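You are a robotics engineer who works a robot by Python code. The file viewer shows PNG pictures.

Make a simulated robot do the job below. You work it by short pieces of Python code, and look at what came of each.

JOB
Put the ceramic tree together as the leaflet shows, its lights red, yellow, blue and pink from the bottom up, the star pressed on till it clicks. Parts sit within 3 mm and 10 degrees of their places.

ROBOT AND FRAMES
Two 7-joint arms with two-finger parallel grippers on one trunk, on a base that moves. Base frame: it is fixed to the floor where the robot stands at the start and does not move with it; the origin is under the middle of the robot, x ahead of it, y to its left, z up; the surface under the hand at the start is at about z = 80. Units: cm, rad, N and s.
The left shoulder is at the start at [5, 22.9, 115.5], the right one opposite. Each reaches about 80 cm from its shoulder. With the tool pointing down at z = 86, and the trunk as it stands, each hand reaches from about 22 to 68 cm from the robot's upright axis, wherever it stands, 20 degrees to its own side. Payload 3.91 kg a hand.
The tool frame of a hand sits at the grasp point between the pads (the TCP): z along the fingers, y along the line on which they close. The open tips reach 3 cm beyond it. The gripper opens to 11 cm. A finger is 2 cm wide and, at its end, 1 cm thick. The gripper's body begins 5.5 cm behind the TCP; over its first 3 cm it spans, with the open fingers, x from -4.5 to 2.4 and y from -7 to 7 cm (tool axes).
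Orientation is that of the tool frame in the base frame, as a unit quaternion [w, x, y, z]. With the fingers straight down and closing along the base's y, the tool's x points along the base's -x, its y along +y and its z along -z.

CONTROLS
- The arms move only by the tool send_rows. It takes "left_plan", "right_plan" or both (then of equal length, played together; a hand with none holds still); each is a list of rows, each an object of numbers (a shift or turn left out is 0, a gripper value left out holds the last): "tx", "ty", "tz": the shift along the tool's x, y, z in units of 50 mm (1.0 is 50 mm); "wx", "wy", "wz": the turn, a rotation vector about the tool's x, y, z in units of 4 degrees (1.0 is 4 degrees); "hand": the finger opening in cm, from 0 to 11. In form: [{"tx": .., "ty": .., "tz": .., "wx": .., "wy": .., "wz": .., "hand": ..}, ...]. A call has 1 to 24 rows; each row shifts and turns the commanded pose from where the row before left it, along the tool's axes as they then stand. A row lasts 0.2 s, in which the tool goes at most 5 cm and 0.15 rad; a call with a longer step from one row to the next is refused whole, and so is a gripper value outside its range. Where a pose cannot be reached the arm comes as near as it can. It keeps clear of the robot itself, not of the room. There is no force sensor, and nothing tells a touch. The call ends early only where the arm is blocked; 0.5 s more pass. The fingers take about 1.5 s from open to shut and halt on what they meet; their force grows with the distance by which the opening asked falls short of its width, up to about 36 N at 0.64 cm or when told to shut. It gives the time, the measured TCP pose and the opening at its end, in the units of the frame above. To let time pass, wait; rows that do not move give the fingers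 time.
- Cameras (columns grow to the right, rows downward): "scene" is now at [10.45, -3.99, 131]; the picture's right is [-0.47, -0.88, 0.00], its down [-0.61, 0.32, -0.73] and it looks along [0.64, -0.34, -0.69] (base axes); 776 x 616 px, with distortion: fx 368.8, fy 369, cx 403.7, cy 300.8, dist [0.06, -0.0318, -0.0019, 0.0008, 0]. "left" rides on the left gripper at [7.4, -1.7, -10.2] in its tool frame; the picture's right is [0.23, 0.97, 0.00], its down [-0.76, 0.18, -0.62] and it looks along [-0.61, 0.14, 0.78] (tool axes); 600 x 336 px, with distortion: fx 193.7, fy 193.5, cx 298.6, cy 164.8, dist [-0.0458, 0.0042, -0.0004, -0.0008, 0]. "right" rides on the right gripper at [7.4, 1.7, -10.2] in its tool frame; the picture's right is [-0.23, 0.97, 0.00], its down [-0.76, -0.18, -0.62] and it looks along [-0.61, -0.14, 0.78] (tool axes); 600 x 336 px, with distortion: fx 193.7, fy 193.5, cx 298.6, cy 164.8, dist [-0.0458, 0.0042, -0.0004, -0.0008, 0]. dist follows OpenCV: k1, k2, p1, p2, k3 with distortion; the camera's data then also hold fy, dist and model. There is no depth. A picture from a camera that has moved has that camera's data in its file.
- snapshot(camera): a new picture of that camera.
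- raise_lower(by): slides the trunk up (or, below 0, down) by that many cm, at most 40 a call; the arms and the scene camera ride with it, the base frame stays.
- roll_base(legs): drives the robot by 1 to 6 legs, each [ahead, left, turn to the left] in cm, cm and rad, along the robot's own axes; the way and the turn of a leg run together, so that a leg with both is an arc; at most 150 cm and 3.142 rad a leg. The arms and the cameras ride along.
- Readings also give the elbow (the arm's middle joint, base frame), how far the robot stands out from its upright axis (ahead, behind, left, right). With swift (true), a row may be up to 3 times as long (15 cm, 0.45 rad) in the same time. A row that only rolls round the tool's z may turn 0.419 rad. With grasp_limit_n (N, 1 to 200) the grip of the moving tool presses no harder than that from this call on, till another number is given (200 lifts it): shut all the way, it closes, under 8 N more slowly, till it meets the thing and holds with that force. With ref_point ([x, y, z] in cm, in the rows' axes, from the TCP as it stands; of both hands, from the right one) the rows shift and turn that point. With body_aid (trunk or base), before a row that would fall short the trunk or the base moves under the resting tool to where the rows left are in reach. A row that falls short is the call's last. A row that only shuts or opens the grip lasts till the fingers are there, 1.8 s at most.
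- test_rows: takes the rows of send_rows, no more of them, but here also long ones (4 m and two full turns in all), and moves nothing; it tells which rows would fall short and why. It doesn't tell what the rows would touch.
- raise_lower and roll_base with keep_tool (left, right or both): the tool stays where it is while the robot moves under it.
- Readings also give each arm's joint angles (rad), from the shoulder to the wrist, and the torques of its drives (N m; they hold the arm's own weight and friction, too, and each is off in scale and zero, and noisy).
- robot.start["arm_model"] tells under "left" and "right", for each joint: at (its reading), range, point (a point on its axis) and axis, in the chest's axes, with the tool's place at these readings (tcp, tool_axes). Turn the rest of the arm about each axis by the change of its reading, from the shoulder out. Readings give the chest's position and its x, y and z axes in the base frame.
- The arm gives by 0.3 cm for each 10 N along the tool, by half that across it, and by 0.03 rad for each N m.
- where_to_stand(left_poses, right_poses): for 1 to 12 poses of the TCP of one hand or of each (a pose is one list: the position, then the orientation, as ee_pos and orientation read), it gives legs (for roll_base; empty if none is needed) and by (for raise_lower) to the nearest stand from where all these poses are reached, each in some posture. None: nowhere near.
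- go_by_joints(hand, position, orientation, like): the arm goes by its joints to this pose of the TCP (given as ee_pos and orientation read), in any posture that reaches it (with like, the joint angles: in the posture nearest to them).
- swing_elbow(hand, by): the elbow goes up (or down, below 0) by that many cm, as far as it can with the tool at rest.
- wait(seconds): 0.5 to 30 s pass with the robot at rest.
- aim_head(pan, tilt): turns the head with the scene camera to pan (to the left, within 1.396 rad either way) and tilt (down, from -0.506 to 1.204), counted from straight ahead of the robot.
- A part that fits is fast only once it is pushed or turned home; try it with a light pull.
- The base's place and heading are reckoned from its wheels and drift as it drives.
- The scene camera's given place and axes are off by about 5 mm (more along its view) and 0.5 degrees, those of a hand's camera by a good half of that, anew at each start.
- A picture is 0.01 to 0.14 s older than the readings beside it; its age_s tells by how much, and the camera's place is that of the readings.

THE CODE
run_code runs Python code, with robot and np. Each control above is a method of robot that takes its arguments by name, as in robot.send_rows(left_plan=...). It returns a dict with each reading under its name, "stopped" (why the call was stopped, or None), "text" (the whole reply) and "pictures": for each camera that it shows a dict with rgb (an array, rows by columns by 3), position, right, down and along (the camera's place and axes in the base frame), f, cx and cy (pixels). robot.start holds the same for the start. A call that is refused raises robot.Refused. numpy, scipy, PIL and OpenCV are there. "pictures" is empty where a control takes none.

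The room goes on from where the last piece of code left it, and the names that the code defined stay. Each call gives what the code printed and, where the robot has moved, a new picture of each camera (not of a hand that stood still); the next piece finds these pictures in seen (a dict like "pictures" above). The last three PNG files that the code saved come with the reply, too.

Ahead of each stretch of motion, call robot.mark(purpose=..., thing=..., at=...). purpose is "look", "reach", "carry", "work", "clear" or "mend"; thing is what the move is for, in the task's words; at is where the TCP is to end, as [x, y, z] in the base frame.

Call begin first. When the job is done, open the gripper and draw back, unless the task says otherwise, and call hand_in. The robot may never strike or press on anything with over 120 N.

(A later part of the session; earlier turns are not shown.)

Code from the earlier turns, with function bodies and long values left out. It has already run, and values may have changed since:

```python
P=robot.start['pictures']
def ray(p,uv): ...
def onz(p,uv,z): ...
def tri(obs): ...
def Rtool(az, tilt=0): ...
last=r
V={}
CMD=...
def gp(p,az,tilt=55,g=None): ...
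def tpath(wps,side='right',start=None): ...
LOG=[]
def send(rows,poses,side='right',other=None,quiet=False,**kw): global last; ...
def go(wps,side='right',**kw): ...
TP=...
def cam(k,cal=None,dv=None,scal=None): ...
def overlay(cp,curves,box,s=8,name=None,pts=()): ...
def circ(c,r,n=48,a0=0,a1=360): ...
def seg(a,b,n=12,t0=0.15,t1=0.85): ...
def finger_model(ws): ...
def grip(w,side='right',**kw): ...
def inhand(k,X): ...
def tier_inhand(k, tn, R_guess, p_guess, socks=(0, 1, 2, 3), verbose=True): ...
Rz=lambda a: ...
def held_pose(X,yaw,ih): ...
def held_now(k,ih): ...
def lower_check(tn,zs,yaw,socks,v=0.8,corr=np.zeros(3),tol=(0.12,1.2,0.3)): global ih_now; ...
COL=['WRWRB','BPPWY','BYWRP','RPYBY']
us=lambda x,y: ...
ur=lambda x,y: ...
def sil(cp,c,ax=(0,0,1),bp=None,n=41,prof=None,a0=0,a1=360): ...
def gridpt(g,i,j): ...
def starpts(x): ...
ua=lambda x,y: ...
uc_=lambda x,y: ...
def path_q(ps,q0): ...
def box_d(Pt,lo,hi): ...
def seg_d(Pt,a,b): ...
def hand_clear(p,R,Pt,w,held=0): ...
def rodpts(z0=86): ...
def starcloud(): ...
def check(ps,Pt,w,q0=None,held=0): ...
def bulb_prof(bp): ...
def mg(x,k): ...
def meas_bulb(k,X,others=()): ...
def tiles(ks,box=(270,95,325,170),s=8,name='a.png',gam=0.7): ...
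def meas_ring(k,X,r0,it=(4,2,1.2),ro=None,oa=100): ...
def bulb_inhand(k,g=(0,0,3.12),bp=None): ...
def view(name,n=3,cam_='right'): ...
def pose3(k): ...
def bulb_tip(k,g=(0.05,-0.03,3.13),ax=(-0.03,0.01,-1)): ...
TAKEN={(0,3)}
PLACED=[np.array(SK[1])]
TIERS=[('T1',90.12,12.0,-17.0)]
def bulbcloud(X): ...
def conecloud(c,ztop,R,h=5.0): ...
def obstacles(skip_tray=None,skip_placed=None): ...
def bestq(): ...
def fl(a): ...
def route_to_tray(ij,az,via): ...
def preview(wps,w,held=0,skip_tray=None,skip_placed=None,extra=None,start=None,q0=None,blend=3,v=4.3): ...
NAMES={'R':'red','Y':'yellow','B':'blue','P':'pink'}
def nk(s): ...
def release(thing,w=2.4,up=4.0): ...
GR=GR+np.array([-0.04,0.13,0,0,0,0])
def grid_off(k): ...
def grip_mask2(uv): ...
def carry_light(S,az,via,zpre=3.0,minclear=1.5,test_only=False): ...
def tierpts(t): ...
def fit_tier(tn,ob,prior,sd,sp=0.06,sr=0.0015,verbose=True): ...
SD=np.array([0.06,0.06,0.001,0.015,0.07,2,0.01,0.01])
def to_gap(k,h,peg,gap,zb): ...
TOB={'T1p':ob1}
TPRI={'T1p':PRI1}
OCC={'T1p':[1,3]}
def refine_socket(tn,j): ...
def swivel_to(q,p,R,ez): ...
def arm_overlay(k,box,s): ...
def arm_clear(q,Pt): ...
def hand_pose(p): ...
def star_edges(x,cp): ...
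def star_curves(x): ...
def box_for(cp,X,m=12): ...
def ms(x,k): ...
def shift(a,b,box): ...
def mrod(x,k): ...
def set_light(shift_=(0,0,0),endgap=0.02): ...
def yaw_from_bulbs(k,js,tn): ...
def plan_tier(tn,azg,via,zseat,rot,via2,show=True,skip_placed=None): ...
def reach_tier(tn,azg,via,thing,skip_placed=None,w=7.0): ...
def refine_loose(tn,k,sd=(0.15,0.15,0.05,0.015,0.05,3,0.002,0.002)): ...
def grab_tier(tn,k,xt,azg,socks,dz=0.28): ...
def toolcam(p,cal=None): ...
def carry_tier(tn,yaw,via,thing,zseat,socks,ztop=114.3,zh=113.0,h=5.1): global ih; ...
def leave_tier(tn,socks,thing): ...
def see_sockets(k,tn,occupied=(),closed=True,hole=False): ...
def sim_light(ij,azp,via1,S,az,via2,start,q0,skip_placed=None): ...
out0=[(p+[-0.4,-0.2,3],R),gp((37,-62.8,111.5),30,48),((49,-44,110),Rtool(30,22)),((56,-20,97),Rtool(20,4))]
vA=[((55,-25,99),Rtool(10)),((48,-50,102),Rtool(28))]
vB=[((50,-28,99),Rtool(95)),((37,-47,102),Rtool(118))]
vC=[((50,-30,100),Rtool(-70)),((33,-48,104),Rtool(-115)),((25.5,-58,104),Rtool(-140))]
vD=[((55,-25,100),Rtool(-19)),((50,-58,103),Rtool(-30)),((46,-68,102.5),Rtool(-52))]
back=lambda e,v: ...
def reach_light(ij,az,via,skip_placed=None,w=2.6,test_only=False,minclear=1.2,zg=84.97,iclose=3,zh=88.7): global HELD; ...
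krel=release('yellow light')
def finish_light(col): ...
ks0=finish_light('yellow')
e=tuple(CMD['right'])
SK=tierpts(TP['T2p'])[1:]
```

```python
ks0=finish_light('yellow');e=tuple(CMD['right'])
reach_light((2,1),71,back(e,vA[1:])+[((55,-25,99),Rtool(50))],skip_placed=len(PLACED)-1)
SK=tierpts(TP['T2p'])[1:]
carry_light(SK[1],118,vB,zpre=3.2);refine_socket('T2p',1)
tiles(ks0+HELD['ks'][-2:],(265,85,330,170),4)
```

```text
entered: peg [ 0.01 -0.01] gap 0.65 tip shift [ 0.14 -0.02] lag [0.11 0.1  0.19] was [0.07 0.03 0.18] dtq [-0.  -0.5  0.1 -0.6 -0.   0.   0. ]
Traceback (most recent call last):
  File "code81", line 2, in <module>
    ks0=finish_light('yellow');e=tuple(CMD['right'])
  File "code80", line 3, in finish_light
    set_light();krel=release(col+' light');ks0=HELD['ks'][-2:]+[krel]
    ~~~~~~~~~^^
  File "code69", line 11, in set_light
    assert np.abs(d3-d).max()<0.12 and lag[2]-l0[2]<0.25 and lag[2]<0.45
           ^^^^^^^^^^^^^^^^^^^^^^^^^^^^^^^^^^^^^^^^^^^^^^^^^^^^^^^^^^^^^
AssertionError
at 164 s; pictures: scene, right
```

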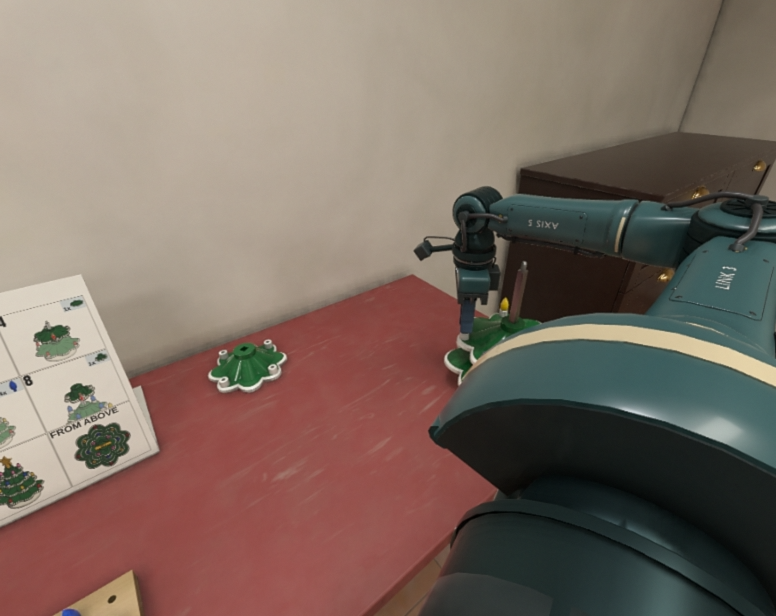

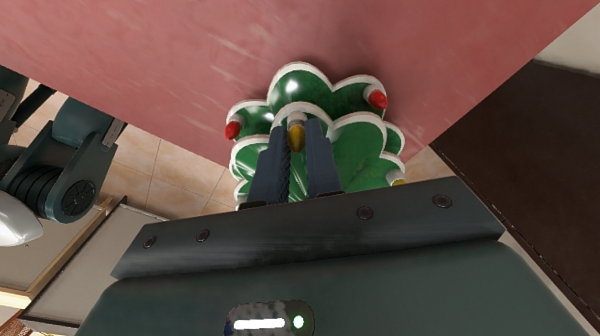

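```python
print([bulb_tip(k) for k in HELD['ks'][-3:]]);tiles(HELD['ks'][-3:],(270,95,325,165),8)
```

```text
[(array([ 0.103, -0.022]), 0.12544280846068567, 33), (array([ 0.073, -0.018]), 0.15115988735083827, 30), (array([ 0.216, -0.037]), 0.1807950636590115, 29)]
at 164 s; pictures: a.png
```

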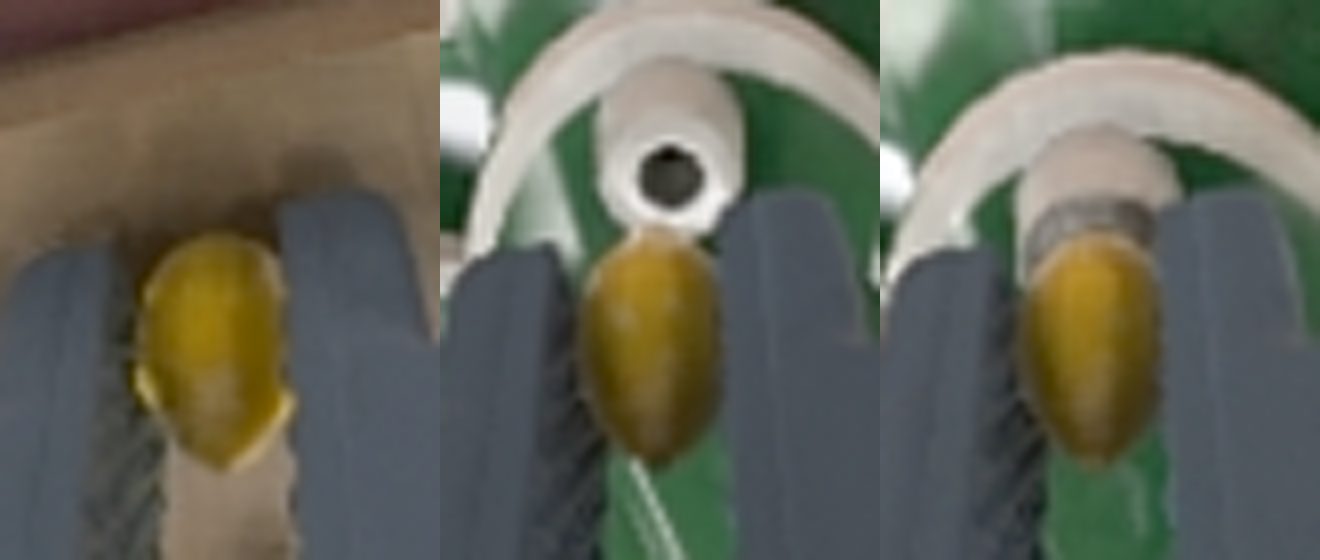

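```python
def enter_light():
    H=HELD;assert H['ok'];d=H['d2'].copy()
    if abs(d[0]-H['d'][0])>0.05: d[0]=(d[0]+H['d'][0])/2
    peg=(0.04+d[0]-0.7*(H['zb']-3.13),-0.02-0.7*d[1])
    p1=to_gap(H['k'],H['h'],peg,0.62,H['zb']);Rc=CMD['right'][1]
    go([(p1+[0,0,1.1],Rc),(p1,Rc)],v=0.7,quiet=True);k=nk('in');view(k,2);H['ks'].append(k)
    d3,e,n=bulb_tip(k);lag=V[k]['hp'][0]-p1;l0=V[H['k']]['hp'][0]-V[H['k']]['log']['cmd'][0]
    gap=V[k]['hp'][0][2]-H['zb']-H['S'][2]
    print('entered: peg',np.round(peg,2),'gap %.2f'%gap,'tip shift',(d3-d).round(2),'lag',lag.round(2),'was',l0.round(2),'dtq',(LOG[-1]['tq']-LOG[-2]['tq']).round(1))
    assert np.abs(d3-d).max()<0.17 and lag[2]-l0[2]<0.22 and lag[2]<0.45
def home_light(shift_=np.zeros(3),endgap=0.02):
    H=HELD;k=H['ks'][-1];gap=V[k]['hp'][0][2]-H['zb']-H['S'][2];p1,Rc=CMD['right']
    dz=(gap+0.62)/2-endgap;wps=[(p1-[0,0,dz]+shift_,Rc)]
    if np.any(shift_): wps=[(p1-[0,0,dz*0.7],Rc)]+wps
    go(wps,v=0.33,quiet=True);k=nk('home');view(k,2);H['ks'].append(k)
    d4,e,n=bulb_tip(k);print('home: tip shift',(d4-H['d2']).round(2),'base above socket %.2f'%(V[k]['hp'][0][2]-H['zb']-H['S'][2]),'lag',(V[k]['hp'][0]-CMD['right'][0]).round(2),'dtq',(LOG[-1]['tq']-LOG[-2]['tq']).round(1))
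    PLACED.append(np.array(H['h'])+shift_)
def finish_light(col,entered=False,w=2.4):
    if not entered: enter_light()
    home_light();krel=release(col+' light',w);ks0=HELD['ks'][-2:]+[krel]
    try: print('tier shift on release',shift(ks0[1],krel,(335,95,385,150)))
    except Exception as ex: print('no shift measure')
    return ks0
ks0=finish_light('yellow',True);e=tuple(CMD['right'])
reach_light((2,1),71,back(e,vA[1:])+[((55,-25,99),Rtool(50))],skip_placed=len(PLACED)-1)
SK=tierpts(TP['T2p'])[1:]
carry_light(SK[1],118,vB,zpre=3.2);refine_socket('T2p',1)
tiles(ks0+HELD['ks'][-2:],(265,85,330,170),4)
```

```text
home: tip shift [0.05 0.  ] base above socket 0.05 lag [ 0.19 -0.    0.2 ] dtq [ 0.  -0.1  0.3  0.   0.   0.  -0.1]
released: tip shift (array([0.02 , 0.049]), 0.16990352446379853, 31)
tier shift on release [-0.12  0.27]
20 rows; {'fing': 0.6, 'fing2': 0.7, 'body': 3.0, 'cam': 4.3, 'wrist': 3.9, 'arm': 7.0} q_end [ 1.26  0.01 -1.5   1.26 -1.89  1.54  0.  ] margin 0.24
t 169.6 p [62.2   7.71 88.97] dp [-0.09  0.19  0.27] dr [-0.002 -0.001  0.002] w 2.62 q [ 1.32  0.01 -1.47  1.29 -1.84  1.59  0.02] el [ 52. -20. 108.] ch [16.23, 0.96, 115.2]
grid offset [ 0.04 -0.04] 7 [0.01 0.02] lag [-0.05  0.23  0.24]
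before closing: tip offset [0.121 0.127] 0.1 31 tcp z 84.99 lag [-0.09  0.13  0.21]
gripped: w 1.34 tip offset [0.246 0.021] 0.32 31
20 rows; {'fing': 0.6, 'fing2': 1.6, 'body': 3.0, 'cam': 5.4, 'wrist': 3.6, 'held': -0.3, 'arm': 7.7} q_end [ 1.44  2.22 -1.53  2.04 -1.53  1.48 -2.24] margin 0.18
every row is in reach
t 177.0 p [ 33.47 -55.33  98.56] dp [ 0.16 -0.06  0.07] dr [-0.001 -0.002  0.003] w 1.34 q [ 1.42  2.22 -1.44  2.03 -1.49  1.53 -2.25] el [  4. -48. 119.] ch [16.25, 0.83, 115.64]
socket [ 33.435 -55.321  92.485] vs model [ 0.13 -0.05] r 0.379 0.09 33 in hand [ 0.05 -0.03  6.1 ] | tip [0.139 0.037] 0.12 31 w 1.34
T2p [ 37.306 -62.629  95.17    8.348  92.46   28.369] tilt [0.15 0.28] max res 3.3 n 12 dv last [-0.095  0.025 -0.019  0.     0.     0.   ]
socket [ 33.334 -55.281  92.499] in hand [ 0.07 -0.03  6.07]
at 177 s; pictures: scene, right, a.png
```

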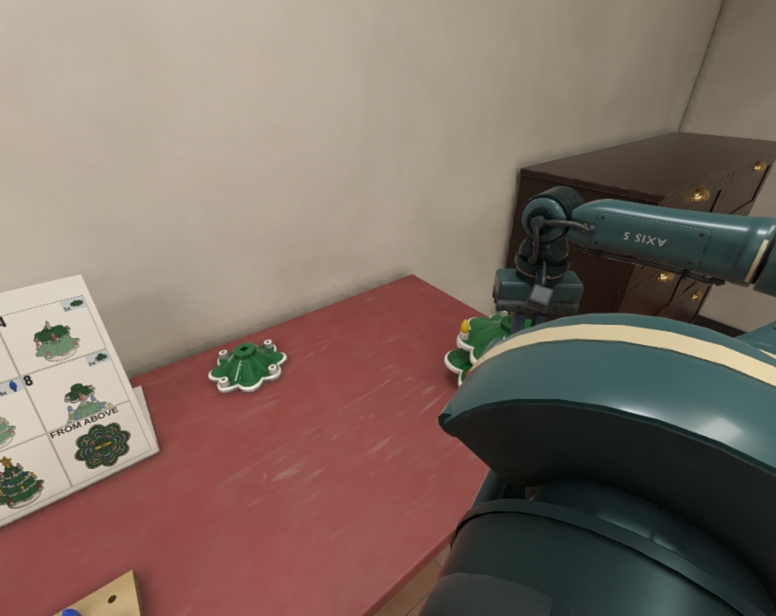

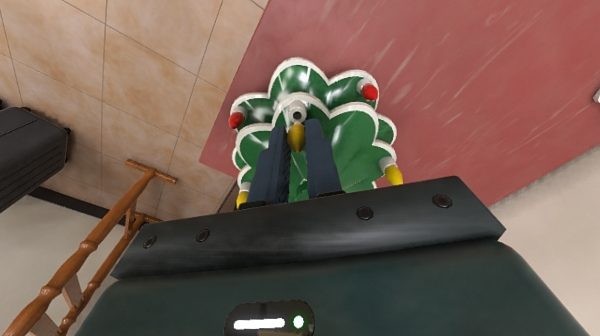

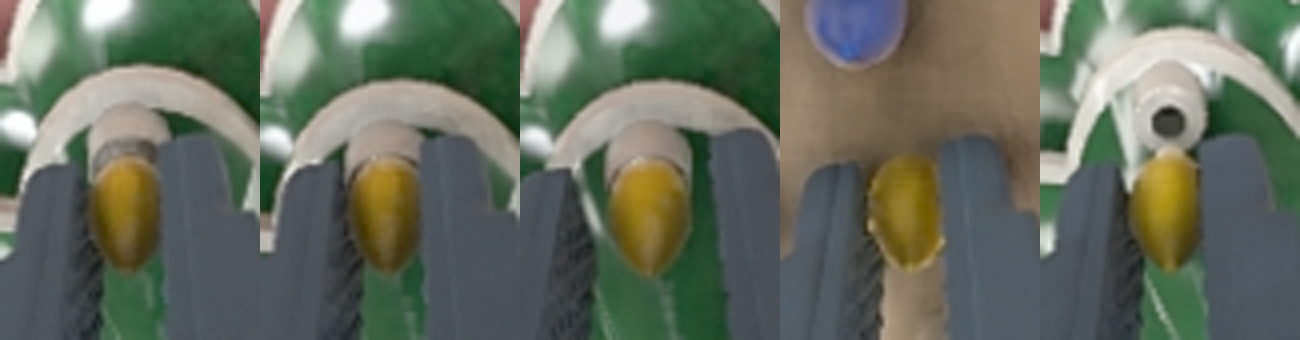

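```python
HELD['d']=HELD['d2'].copy()
ks0=finish_light('yellow');tiles(ks0,(265,85,330,170),6)
cs=cam('s1');cs0=cam('sA')
LB=onz(cs0,[(118,324),(349,301)],80.1);print(LB)
LT=[tri([(cs0,(69,149)),(P['scene'],(89,119))])[0],tri([(cs0,(330,138)),(P['scene'],(299,112))])[0]];print(LT)
p,R=CMD['right']
via3=[(p+[0,0,6.5],R),((38,-47,102.5),Rtool(105)),((54,-38,102),Rtool(40,15)),gp((74,-36,98),-15,45)]
for azg in (-31,):
    plan_tier('T3',azg,via3,100.15,62,[gp((76,-43,106),azg+10),gp((58,-54,114.8),azg+38)],skip_placed=len(PLACED)-1)
```

```text
entered: peg [ 0.08 -0.05] gap 0.67 tip shift [-0.02  0.01] lag [0.03 0.06 0.15] was [ 0.16 -0.07  0.1 ] dtq [-0.1  0.5 -0.4 -0.2 -0.1 -0.1 -0.1]
home: tip shift [-0.01  0.  ] base above socket 0.13 lag [ 0.04 -0.02  0.23] dtq [-0.1  0.1  0.3  0.2  0.   0.   0. ]
released: tip shift (array([0.128, 0.065]), 0.18309282098716548, 30)
tier shift on release [-0.17  0.12]
[[ 92.905  22.     80.1  ]
 [ 78.958 -17.773  80.1  ]]
[array([ 73.725,   8.281, 115.558]), array([ 98.809, -24.684, 104.213])]
25 rows; {'fing': 1.9, 'fing2': 4.5, 'body': 3.0, 'cam': 12.8, 'wrist': 3.9, 'arm': 7.4} q_end [ 1.07  0.77 -1.32  1.28 -2.86  1.02  1.42] margin 0.01
18 rows; {'fing': 1.3, 'fing2': 1.6, 'body': 4.2, 'cam': 6.3, 'wrist': 6.8, 'arm': 7.7} q_end [ 1.83  2.23 -1.66  1.38 -0.81  1.48 -1.4 ] margin 0.03
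every row is in reach
at 180 s; pictures: scene, right, a.png
```

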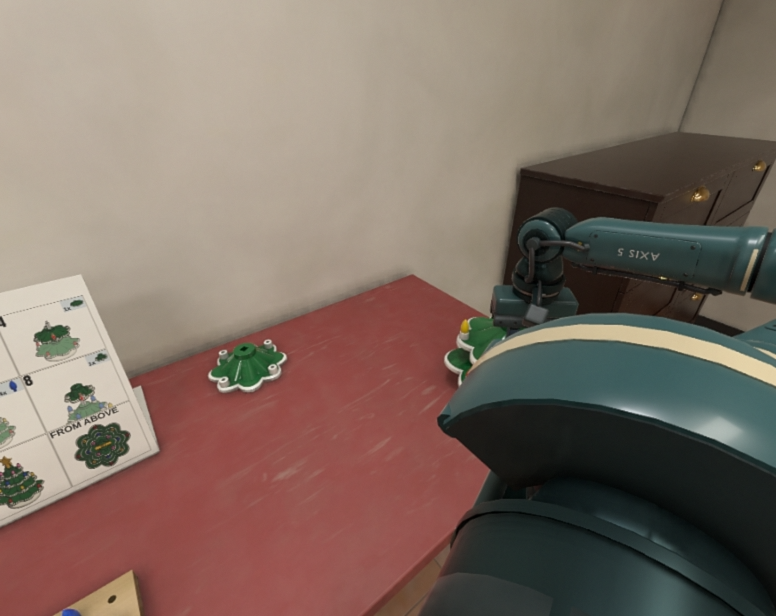

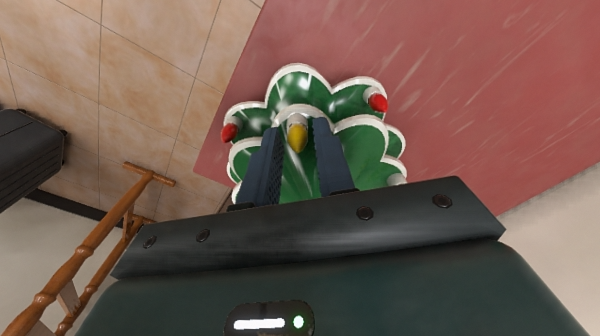

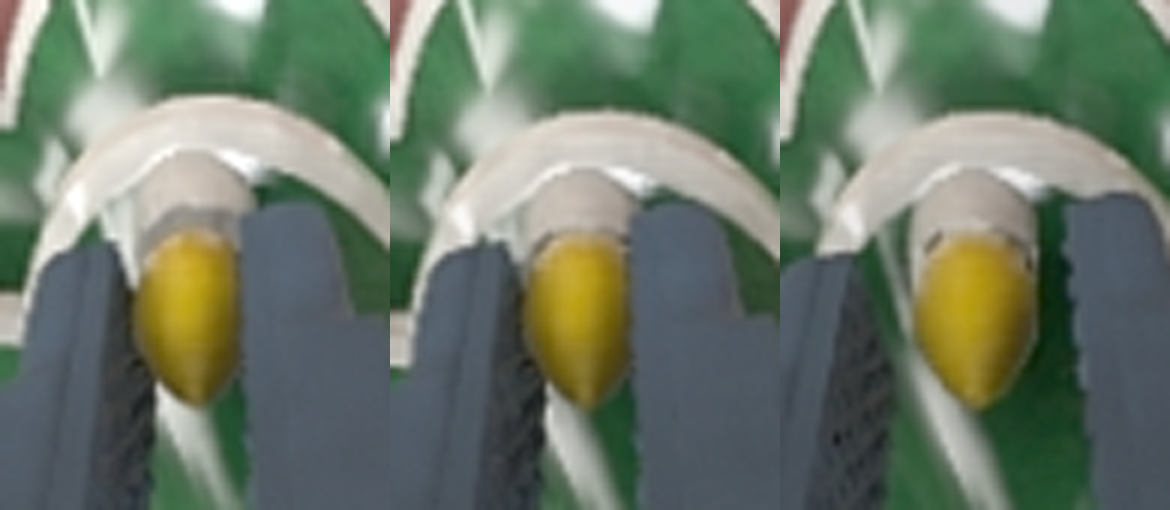

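```python
ev=(LB[0]-LB[1]);ev/=np.linalg.norm(ev)
def hit(uv,b): d=ray(cs0,uv)[0];return cs0['position']+d*((b-cs0['position'])@ev)/(d@ev)
LT=[hit((69,149),LB[0]),hit((330,138),LB[1])];print(LT)
LEAF=np.vstack([seg(LB[0]+(LT[0]-LB[0])*s,LB[1]+(LT[1]-LB[1])*s,22,0,1) for s in np.linspace(0,1,16)])
_obs=obstacles
def obstacles(skip_tray=None,skip_placed=None): return np.vstack([_obs(skip_tray,skip_placed),LEAF])
azg=-28
k=reach_tier('T3',azg,via3,"third tier",skip_placed=len(PLACED)-1)
xt=refine_loose('T3',k)
cp=cam(k);overlay(cp,[(circ(xt[:3],2.1),(255,0,0)),(circ(xt[:3]-[0,0,1.0],2.1),(255,255,0))],(250,90,370,200),8,'a.png');
```

```text
[array([106.944,  17.077, 106.236]), array([ 93.042, -22.712, 106.176])]
25 rows; {'fing': 1.9, 'fing2': 4.5, 'body': 3.0, 'cam': 12.8, 'wrist': 3.9, 'arm': 7.4} q_end [ 1.06  0.79 -1.31  1.29 -2.85  0.97  1.39] margin 0.02
every row is in reach
t 185.6 p [ 82.32 -37.76  90.23] dp [0.11 0.08 0.42] dr [0.001 0.002 0.002] w 7.03 q [ 1.11  0.82 -1.31  1.34 -2.8   1.02  1.35] el [ 42. -43. 106.] ch [16.19, 0.97, 115.61]
[0, 1]
tier seen at [ 83.761 -38.527  85.121  10.799] model [ 83.693 -38.627  85.133  10.959] res 0.2 lag [0.07 0.12 0.34]
at 186 s; pictures: scene, right, a.png
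```

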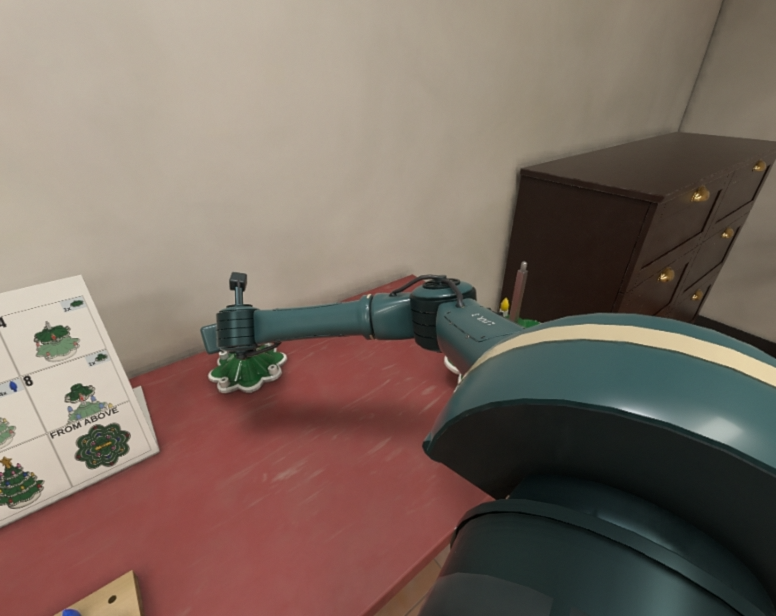

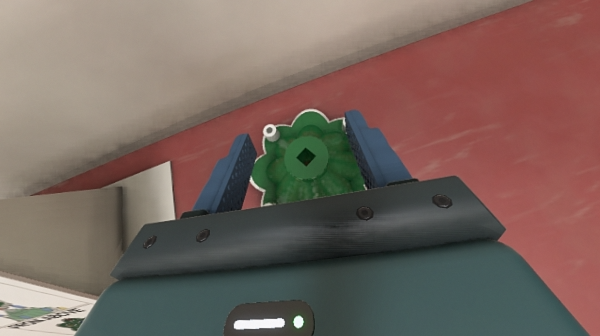

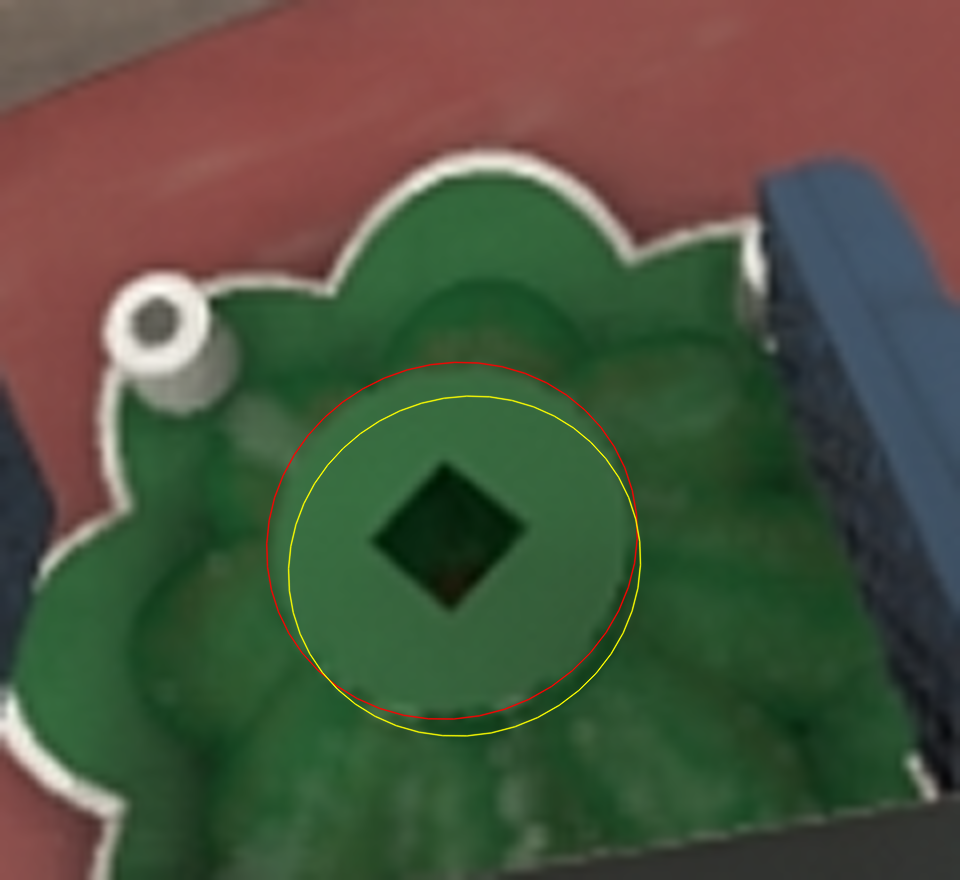

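```python
ih,k3,mm=grab_tier('T3',k,xt,azg,(0,));print(held_now(k3,ih))
pn,Rn,mm=tier_inhand(k3,'T3',ih[1],ih[0],(0,3));print(held_now(k3,(pn,Rn)))
overlay(toolcam(V[k3]),[(c,(255,0,0)) for c,_ in mm],(220,70,380,190),7,'a.png');
```

```text
tlow57 in hand [-0.069  0.113  2.077] d [ 0.068  0.081 -0.113] rot deg [-0.355  0.345  0.115] 0.09 79
tgrip58 in hand [-0.04   0.024  2.045] d [ 0.098 -0.008 -0.145] rot deg [-0.761  0.387  0.538] 0.07 79
w 4.27
(array([ 83.715, -38.497,  85.296]), np.float64(11.362824517243654), array([0.213, 0.809]))
tgrip58 in hand [-0.131  0.001  2.201] d [-0.091 -0.023  0.156] rot deg [ 0.623 -0.414 -0.1  ] 0.1 104
(array([ 83.793, -38.511,  85.132]), np.float64(11.265723739892396), array([-0.07 ,  0.116]))
at 188 s; pictures: scene, right, a.png
```

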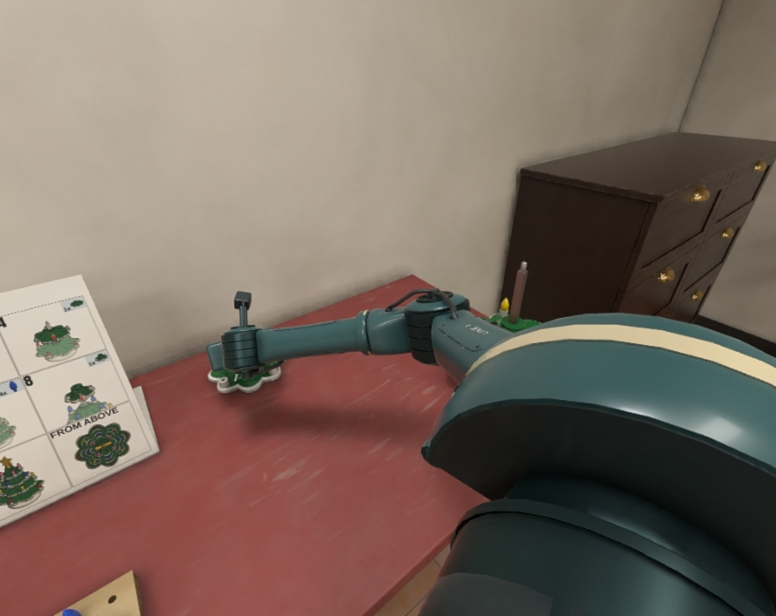

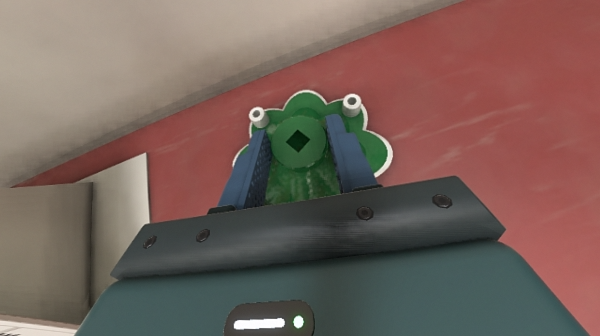

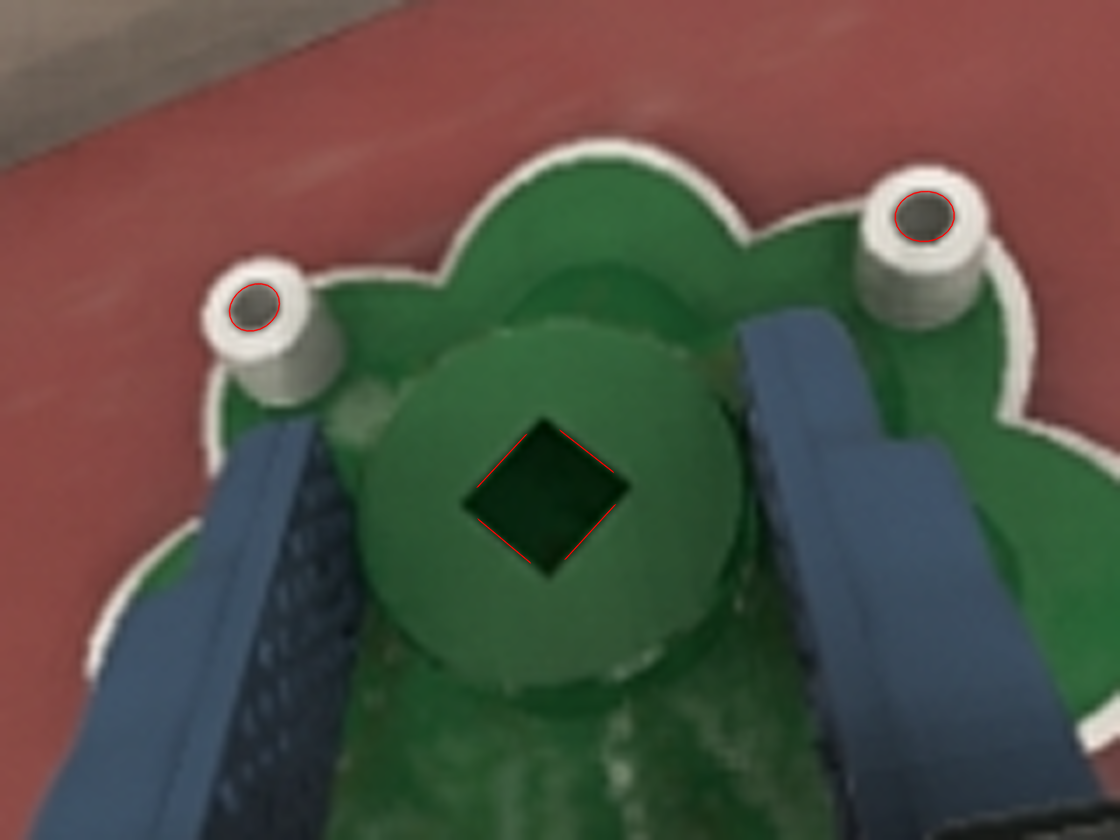

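```python
ih=(pn,Rn);ROD=np.array([37.27,-62.64]);OFF=np.array([0.06,-0.01,0.19])
k=carry_tier('T3',73,[held_pose((77,-43,106),21,ih),held_pose((58,-54,114.8),49,ih)],"third tier",100.2,(0,3));print(last['right_width'])
```

```text
23 rows; {'fing': 1.2, 'fing2': 1.6, 'body': 4.2, 'cam': 6.3, 'wrist': 6.9, 'arm': 7.7} q_end [ 1.82  2.2  -1.67  1.33 -0.78  1.52 -1.45] margin 0.03
every row is in reach place az (np.float64(33.7062757790702), np.float64(54.93650242116199))
tier clearance 0.7
t 194.0 p [ 35.86 -63.66 114.27] dp [ 0.09 -0.07  0.09] dr [ 0.    -0.005  0.005] w 4.27 q [ 1.68  2.12 -1.26  1.28 -0.78  1.71 -1.21] el [  7. -49. 115.] ch [16.19, 0.94, 115.6]
tover59 in hand [-0.154  0.001  2.21 ] d [-0.023 -0.     0.009] rot deg [ 0.15   0.012 -0.01 ] 0.1 104
(array([ 37.248, -62.663, 112.876]), np.float64(73.30452340374815), array([-0.089, -0.   ]))
rod (array([ 37.341, -62.646,   0.58 , -16.66 ]), 0.09097957414704394, 124)
4.27
at 194 s; pictures: scene, right
```

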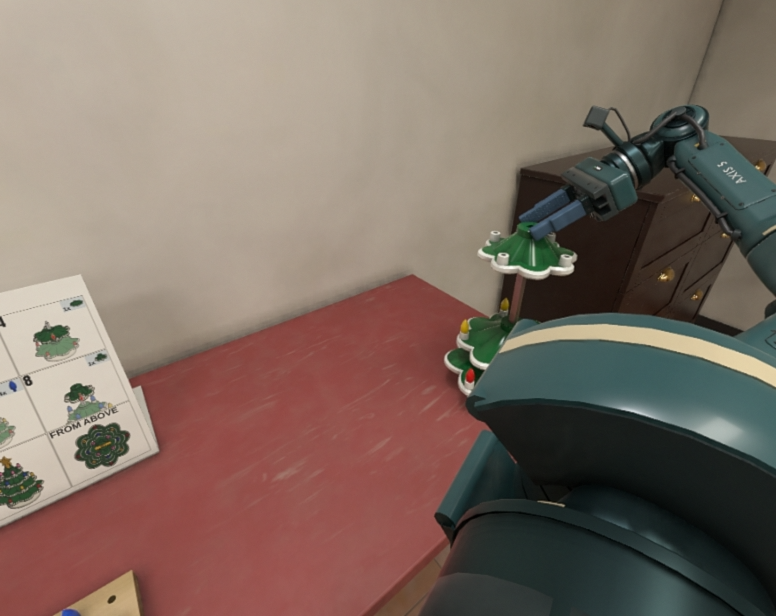

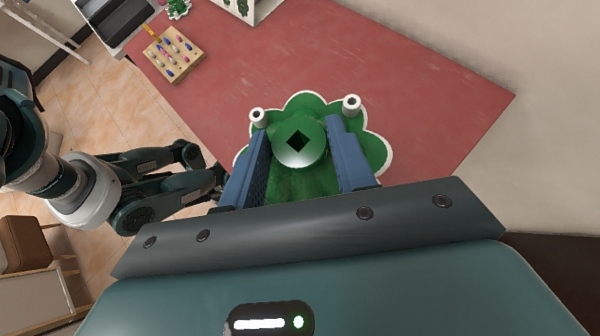

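```python
c_=np.zeros(3)
ok=lower_check('T3',[107.6,104.6],72.8,(0,3),v=0.9,corr=c_)
if ok: ok=lower_check('T3',[100.9],72.8,(0,3),v=1.2,corr=c_,tol=(0.2,1.2,0.3))
if ok: ok=lower_check('T3',[100.08],72.8,(0,3),v=0.3,corr=c_,tol=(0.2,1.2,0.3))
```

```text
z 107.6 hub [ 37.31 -62.62 107.58] yaw 73.2 tilt [0.19 0.28] slip [-0.01  0.    0.01] [0.05 0.2  0.1 ] lag [ 0.05  0.02 -0.  ] tq [-0.38 -0.9   8.29  0.59]
z 104.6 hub [ 37.25 -62.64 104.58] yaw 73.5 tilt [-0.27 -0.07] slip [-0.04 -0.01  0.03] [-0.28 -0.27  0.36] lag [-0.01 -0.01  0.03] tq [-0.2  -1.88  7.99  0.37]
z 100.9 hub [ 37.24 -62.58 100.82] yaw 73.5 tilt [-0.19 -0.02] slip [-0.03 -0.01  0.01] [-0.25 -0.22  0.45] lag [-0.02  0.06 -0.04] tq [-1.05 -2.1   8.76  1.33]
z 100.08 hub [ 37.26 -62.62 100.45] yaw 73.6 tilt [-0.6  -0.04] slip [-0.04 -0.    0.02] [-0.24 -0.02  0.65] lag [-0.01  0.01  0.4 ] tq [-1.66 -2.47  3.7   0.78]
CHECK
at 200 s; pictures: scene, right
```

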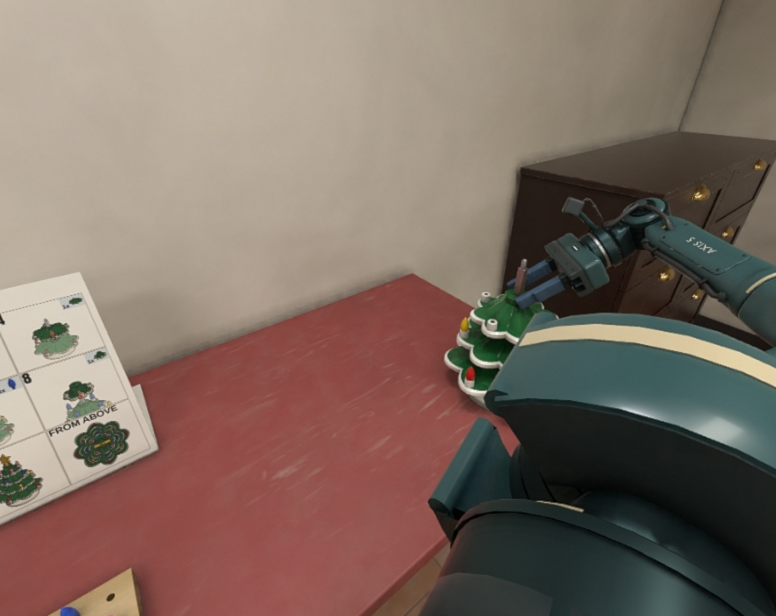

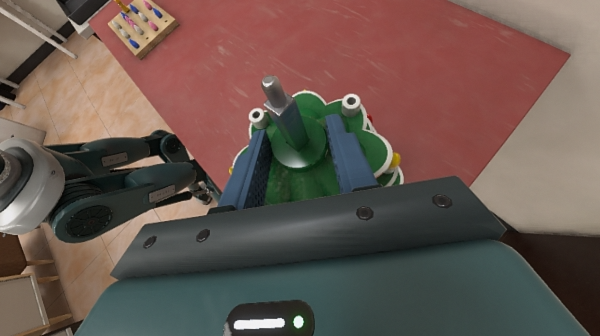

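```python
robot.mark(purpose="clear",thing="third tier",at=fl(CMD['right'][0]))
grip(5.6,quiet=True);k=nk('trel');view(k,3);view('s'+k,3,'scene')
TIERS.append(('T3',100.35,7.8,-17.0));TPRI['T3p']=[37.27,-62.63,100.35,6.354,97.54,-16.5,0,0];TP['T3p']=np.array(TPRI['T3p']);OCC['T3p']=[]
TOB['T3p']=see_sockets(k,'T3p')+see_sockets('s'+k,'T3p');print([o[:3] for o in TOB['T3p']]);fit_tier('T3p',TOB['T3p'],TPRI['T3p'],SD);SK=tierpts(TP['T3p'])[1:];print(SK)
for (i,j) in [(1,0),(2,0)]:
    X=gridpt(GR,i,j);X[2]=84.97;Pt=obstacles(skip_tray=(i,j))
    for az in (-109,-90,-75,-60,-45,-30,-19,0,15,30,45,60,71,90,105,120):
        d=hand_clear(X,Rtool(az),Pt,2.3);print((i,j),az,{a:round(float(b),1) for a,b in d.items() if a in('fing','fing2','body')},end=' | ' if az not in(-60,0,60,120) else '\n')
```

```text
[('trel60', 'T3p', 1), ('trel60', 'T3p', 2), ('strel60', 'T3p', 1)]
T3p [ 37.297 -62.637 100.35    6.359  97.605 -16.427] tilt [ 0.05 -0.41] max res 0.9 n 3 dv last [-0.01   0.005 -0.013  0.001  0.    -0.   ]
[[ 43.408 -64.434  97.647]
 [ 39.108 -56.536  97.623]
 [ 31.21  -60.837  97.562]
 [ 35.511 -68.735  97.587]]
(1, 0) -109 {'fing': 0.7, 'fing2': 0.4, 'body': 1.5} | (1, 0) -90 {'fing': 0.5, 'fing2': -0.2, 'body': 1.5} | (1, 0) -75 {'fing': 0.6, 'fing2': -0.6, 'body': 1.5} | (1, 0) -60 {'fing': 0.8, 'fing2': -0.8, 'body': 1.5}
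(1, 0) -45 {'fing': 0.6, 'fing2': -0.6, 'body': 1.5} | (1, 0) -30 {'fing': 0.7, 'fing2': -0.3, 'body': 1.5} | (1, 0) -19 {'fing': 0.7, 'fing2': 0.2, 'body': 1.5} | (1, 0) 0 {'fing': 0.5, 'fing2': 0.6, 'body': 1.5}
(1, 0) 15 {'fing': 0.6, 'fing2': 1.0, 'body': 2.0} | (1, 0) 30 {'fing': 0.7, 'fing2': 1.3, 'body': 2.5} | (1, 0) 45 {'fing': 0.6, 'fing2': 0.8, 'body': 2.9} | (1, 0) 60 {'fing': 0.7, 'fing2': 0.6, 'body': 2.9}
(1, 0) 71 {'fing': 0.7, 'fing2': 0.4, 'body': 2.8} | (1, 0) 90 {'fing': 0.5, 'fing2': -0.2, 'body': 2.0} | (1, 0) 105 {'fing': 0.6, 'fing2': -0.6, 'body': 1.5} | (1, 0) 120 {'fing': 0.8, 'fing2': -0.8, 'body': 1.5}
(2, 0) -109 {'fing': 0.7, 'fing2': 0.4, 'body': 1.5} | (2, 0) -90 {'fing': 0.5, 'fing2': 0.7, 'body': 1.5} | (2, 0) -75 {'fing': 0.6, 'fing2': 1.0, 'body': 1.5} | (2, 0) -60 {'fing': 1.0, 'fing2': 1.2, 'body': 1.5}
(2, 0) -45 {'fing': 1.4, 'fing2': 0.8, 'body': 1.5} | (2, 0) -30 {'fing': 0.8, 'fing2': 0.4, 'body': 1.5} | (2, 0) -19 {'fing': 0.7, 'fing2': 0.2, 'body': 1.5} | (2, 0) 0 {'fing': 0.9, 'fing2': -0.5, 'body': 1.5}
(2, 0) 15 {'fing': 0.8, 'fing2': -0.8, 'body': 1.5} | (2, 0) 30 {'fing': 0.7, 'fing2': -0.8, 'body': 1.5} | (2, 0) 45 {'fing': 0.6, 'fing2': -0.3, 'body': 1.7} | (2, 0) 60 {'fing': 0.7, 'fing2': -0.1, 'body': 2.4}
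(2, 0) 71 {'fing': 0.7, 'fing2': 0.4, 'body': 2.8} | (2, 0) 90 {'fing': 0.5, 'fing2': 0.7, 'body': 2.9} | (2, 0) 105 {'fing': 0.6, 'fing2': 1.0, 'body': 2.7} | (2, 0) 120 {'fing': 1.0, 'fing2': 1.2, 'body': 2.3}
at 201 s; pictures: scene, right
```

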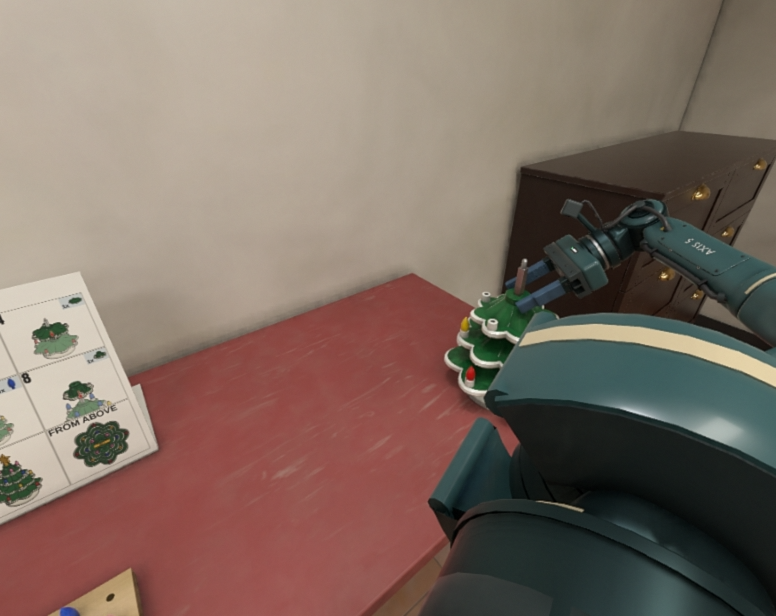

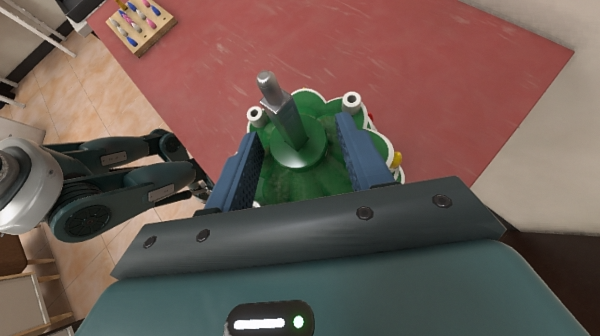

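```python
p,R=CMD['right']
out0=[(p+[-0.4,-0.2,3],R),gp((37,-62.8,111.5),31,50),((49,-44,110),Rtool(28,22)),((54,-20,97),Rtool(10,4))]
vH=[((55,-25,102),Rtool(-25)),((50,-58,107),Rtool(-45)),((43,-69.5,107),Rtool(-85))]
vE=[((55,-25,102),Rtool(-19)),((48,-56,107),Rtool(-17))]
vF=[((53,-25,101),Rtool(50)),((42,-48,106.5),Rtool(73))]
vG=[((52,-27,102),Rtool(-55)),((34,-50,107.5),Rtool(-45))]
back=lambda e,v:[(e[0]+[0,0,6.0],e[1])]+v[::-1]
e,q,w1=sim_light((0,4),-19,out0,SK[3],-105,vH,(p,R),bestq())
e,q,w2=sim_light((3,3),-19,back(e,vH),SK[0],-17,vE,e,q)
e,q,w3=sim_light((1,0),27,back(e,vE[1:])+[((55,-25,102),Rtool(5)),((58,4,97),Rtool(27))],SK[1],73,[((58,4,96),Rtool(30))]+vF,e,q)
e,q,w4=sim_light((2,0),-62,back(e,vF[1:])+[((55,-22,101),Rtool(5)),((63,4,97),Rtool(-58))],SK[2],-35,[((62,2,96),Rtool(-62))]+vG,e,q)
print(tpath(w1))
```

```text
22 rows; {'fing': -0.1, 'fing2': 1.3, 'body': 4.8, 'cam': 7.1, 'wrist': 7.3, 'arm': 7.3} q_end [ 1.04  0.32 -1.37  1.88 -2.05  1.74  1.8 ] margin 0.15
26 rows; {'fing': 0.5, 'fing2': 2.9, 'body': 1.5, 'cam': 10.0, 'wrist': 4.1, 'held': -0.4, 'arm': 7.3} q_end [ 1.19  1.99 -1.25  1.4  -1.41  1.57  1.27] margin 0.05
26 rows; {'fing': 1.5, 'fing2': 2.5, 'body': 1.6, 'cam': 11.8, 'wrist': 4.9, 'arm': 7.3} q_end [ 1.12  0.22 -1.29  1.44 -2.04  1.67  1.46] margin 0.04
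21 rows; {'fing': 0.6, 'fing2': 3.0, 'body': 1.6, 'cam': 11.6, 'wrist': 4.2, 'held': -0.5, 'arm': 7.3} q_end [ 1.06  1.84 -1.07  1.46 -1.44  1.59 -0.05] margin 0.04
23 rows; {'fing': 0.8, 'fing2': 1.5, 'body': 1.7, 'cam': 4.4, 'wrist': 5.0, 'arm': 7.3} q_end [ 1.17 -0.13 -1.39  1.19 -2.02  1.62  0.8 ] margin 0.02
22 rows; {'fing': 0.5, 'fing2': 1.4, 'body': 1.5, 'cam': 5.6, 'wrist': 4.1, 'held': -0.6, 'arm': 7.3} q_end [ 1.18  2.05 -1.2   1.88 -1.39  1.54 -1.42] margin 0.07
25 rows; {'fing': 0.9, 'fing2': 1.4, 'body': 1.5, 'cam': 8.8, 'wrist': 5.0, 'arm': 7.3} q_end [ 1.16 -0.15 -1.31  1.06 -2.09  1.63  2.22] margin 0.04
24 rows; {'fing': 0.3, 'fing2': 1.3, 'body': 2.7, 'cam': 2.3, 'wrist': 4.0, 'held': -0.5, 'arm': 7.1} q_end [ 1.23  2.25 -1.32  1.83 -1.37  1.51  0.21] margin -0.01
every row is in reach
at 201 s; pictures: scene
```

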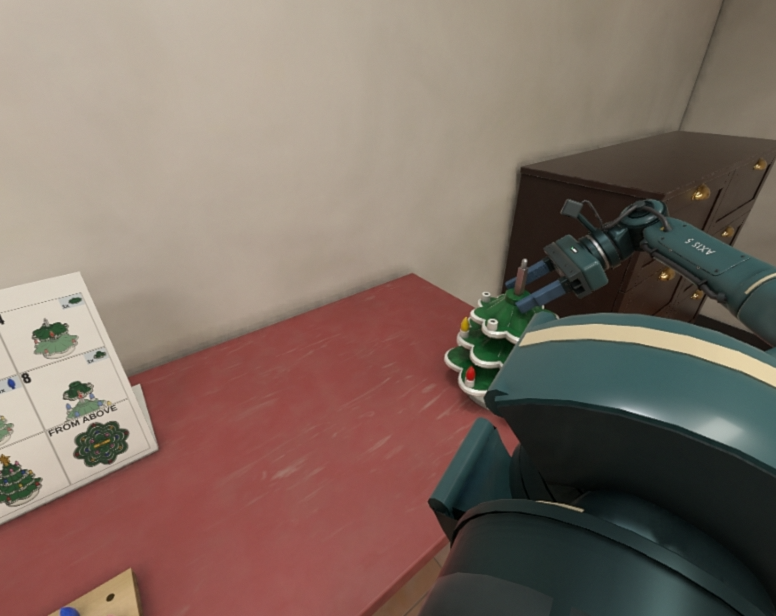

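```python
reach_light((0,4),-19,out0,iclose=10)
carry_light(SK[3],-105,vH,zpre=3.0,minclear=1.3);refine_socket('T3p',3)
tiles(HELD['ks'],(265,85,330,170),5)
```

```text
22 rows; {'fing': -0.1, 'fing2': 1.3, 'body': 4.8, 'cam': 7.1, 'wrist': 7.3, 'arm': 7.3} q_end [ 1.04  0.32 -1.37  1.88 -2.05  1.74  1.8 ] margin 0.15
t 205.6 p [52.06 -0.49 89.  ] dp [ 0.06 -0.08  0.3 ] dr [ 0.002 -0.     0.004] w 2.56 q [ 1.21  0.34 -1.45  1.92 -1.89  1.68  1.87] el [ 49. -30. 105.] ch [16.25, 0.99, 115.65]
grid offset [ 0.09 -0.06] 16 [0.02 0.03] lag [ 0.01 -0.11  0.28]
before closing: tip offset [0.028 0.125] 0.2 31 tcp z 84.90 lag [-0.04  0.09  0.14]
gripped: w 1.34 tip offset [ 0.022 -0.036] 0.13 32
25 rows; {'fing': 0.4, 'fing2': 2.8, 'body': 1.5, 'cam': 9.8, 'wrist': 4.0, 'held': -0.4, 'arm': 7.9} q_end [ 1.41  1.97 -1.34  1.4  -1.52  1.66  1.28] margin 0.09
every row is in reach
t 214.3 p [ 35.71 -68.76 103.79] dp [ 0.2  -0.03  0.2 ] dr [-0.001  0.002  0.001] w 1.35 q [ 1.46  1.95 -1.29  1.39 -1.56  1.75  1.28] el [ 12. -51. 118.] ch [16.18, 0.98, 115.68]
socket [ 35.597 -68.597  97.587] vs model [0.09 0.14] r 0.381 0.09 33 in hand [-0.08  0.13  6.21] | tip [-0.001 -0.049] 0.15 27 w 1.35
T3p [ 37.321 -62.611 100.35    6.356  97.665 -16.402] tilt [-0.1  -0.01] max res 1.8 n 5 dv last [-0.038 -0.055 -0.05  -0.     0.     0.   ]
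socket [ 35.529 -68.711  97.676] in hand [-0.02  0.15  6.08]
at 214 s; pictures: scene, right, a.png
```

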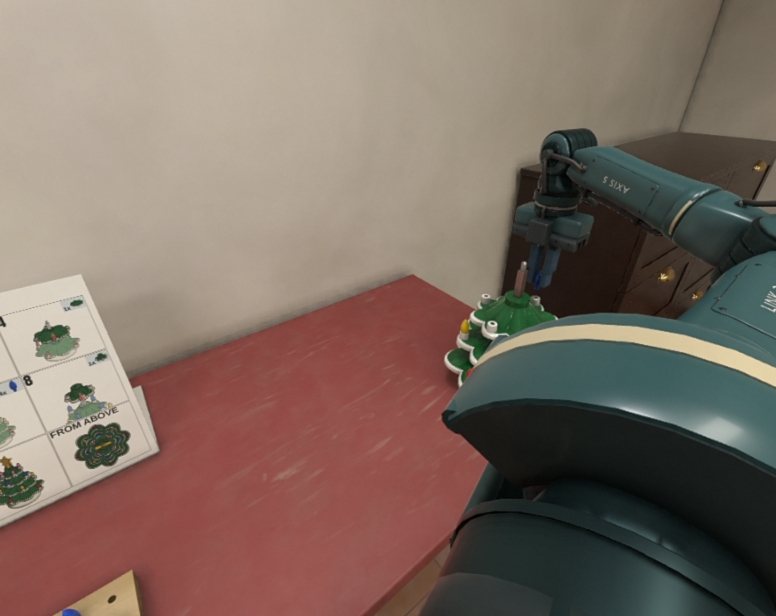

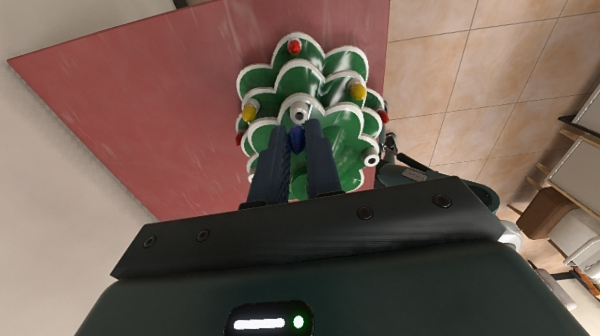

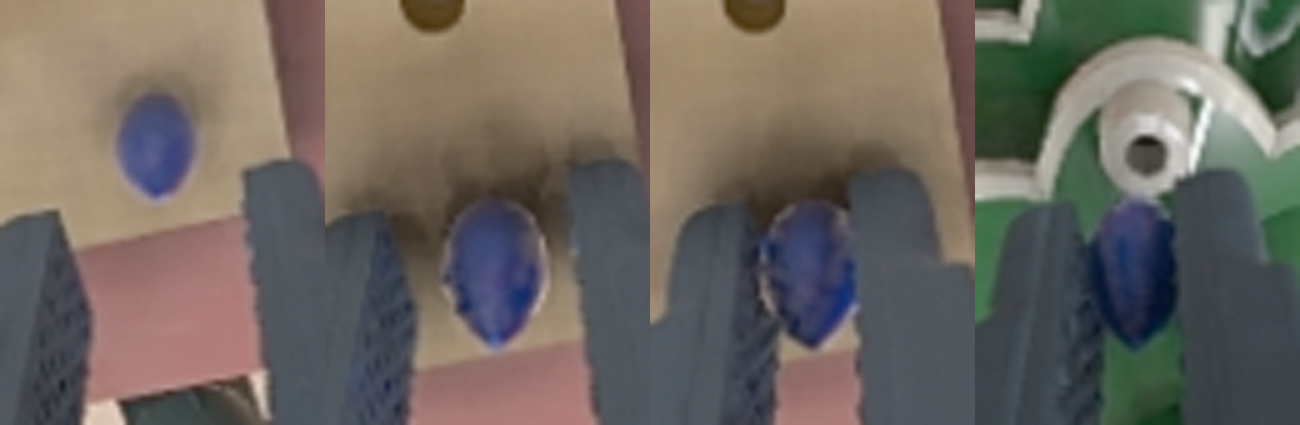

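```python
ks0=finish_light('blue');e=tuple(CMD['right'])
reach_light((3,3),-19,back(e,vH),skip_placed=len(PLACED)-1)
SK=tierpts(TP['T3p'])[1:]
carry_light(SK[0],-17,vE,zpre=3.0,minclear=1.3);refine_socket('T3p',0)
tiles(ks0+HELD['ks'][-2:],(265,85,330,170),4)
```

```text
entered: peg [0.   0.01] gap 0.63 tip shift [0.02 0.01] lag [ 0.16 -0.01  0.17] was [0.19 0.03 0.21] dtq [ 0.   0.1 -0.2  0.1  0.  -0.1  0. ]
home: tip shift [0.06 0.05] base above socket 0.03 lag [0.12 0.06 0.17] dtq [-0.1  0.1 -0.  -0.3  0.   0.1 -0. ]
released: tip shift (array([0.02 , 0.003]), 0.3090812160753912, 32)
tier shift on release [-0.12 -0.05]
25 rows; {'fing': 1.4, 'fing2': 2.5, 'body': 1.5, 'cam': 11.7, 'wrist': 4.8, 'arm': 8.0} q_end [ 1.23  0.24 -1.45  1.44 -1.9   1.56  1.51] margin 0.09
t 222.7 p [63.4 -0.5 88.8] dp [ 0.02 -0.03  0.1 ] dr [ 0.002 -0.     0.004] w 2.61 q [ 1.28  0.25 -1.43  1.47 -1.86  1.61  1.52] el [ 51. -28. 107.] ch [16.19, 0.98, 115.64]
grid offset [ 0.11 -0.03] 7 [0.02 0.02] lag [ 0.02 -0.    0.15]
before closing: tip offset [ 0.053 -0.072] 0.17 32 tcp z 85.00 lag [-0.11 -0.04  0.17]
gripped: w 1.34 tip offset [0.038 0.022] 0.08 29
20 rows; {'fing': 0.5, 'fing2': 2.9, 'body': 1.6, 'cam': 11.5, 'wrist': 4.1, 'held': -0.4, 'arm': 8.1} q_end [ 1.35  1.81 -1.26  1.46 -1.53  1.67 -0.05] margin 0.11
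every row is in reach
t 230.0 p [ 43.66 -64.58 103.88] dp [ 0.24 -0.17  0.21] dr [-0.    -0.002 -0.   ] w 1.33 q [ 1.34  1.79 -1.16  1.43 -1.55  1.76 -0.05] el [ 17. -53. 117.] ch [16.15, 0.94, 115.28]
socket [ 43.342 -64.407  97.669] vs model [-0.08  0.  ] r 0.367 0.1 33 in hand [-0.3  -0.07  6.17] | tip [0.058 0.055] 0.29 31 w 1.33
T3p [ 37.304 -62.613 100.35    6.353  97.683 -16.434] tilt [-0.15 -0.04] max res 2.0 n 6 dv last [ 0.04   0.002 -0.015  0.    -0.    -0.   ]
socket [ 43.398 -64.415  97.693] in hand [-0.28 -0.07  6.13]
at 230 s; pictures: scene, right, a.png
```

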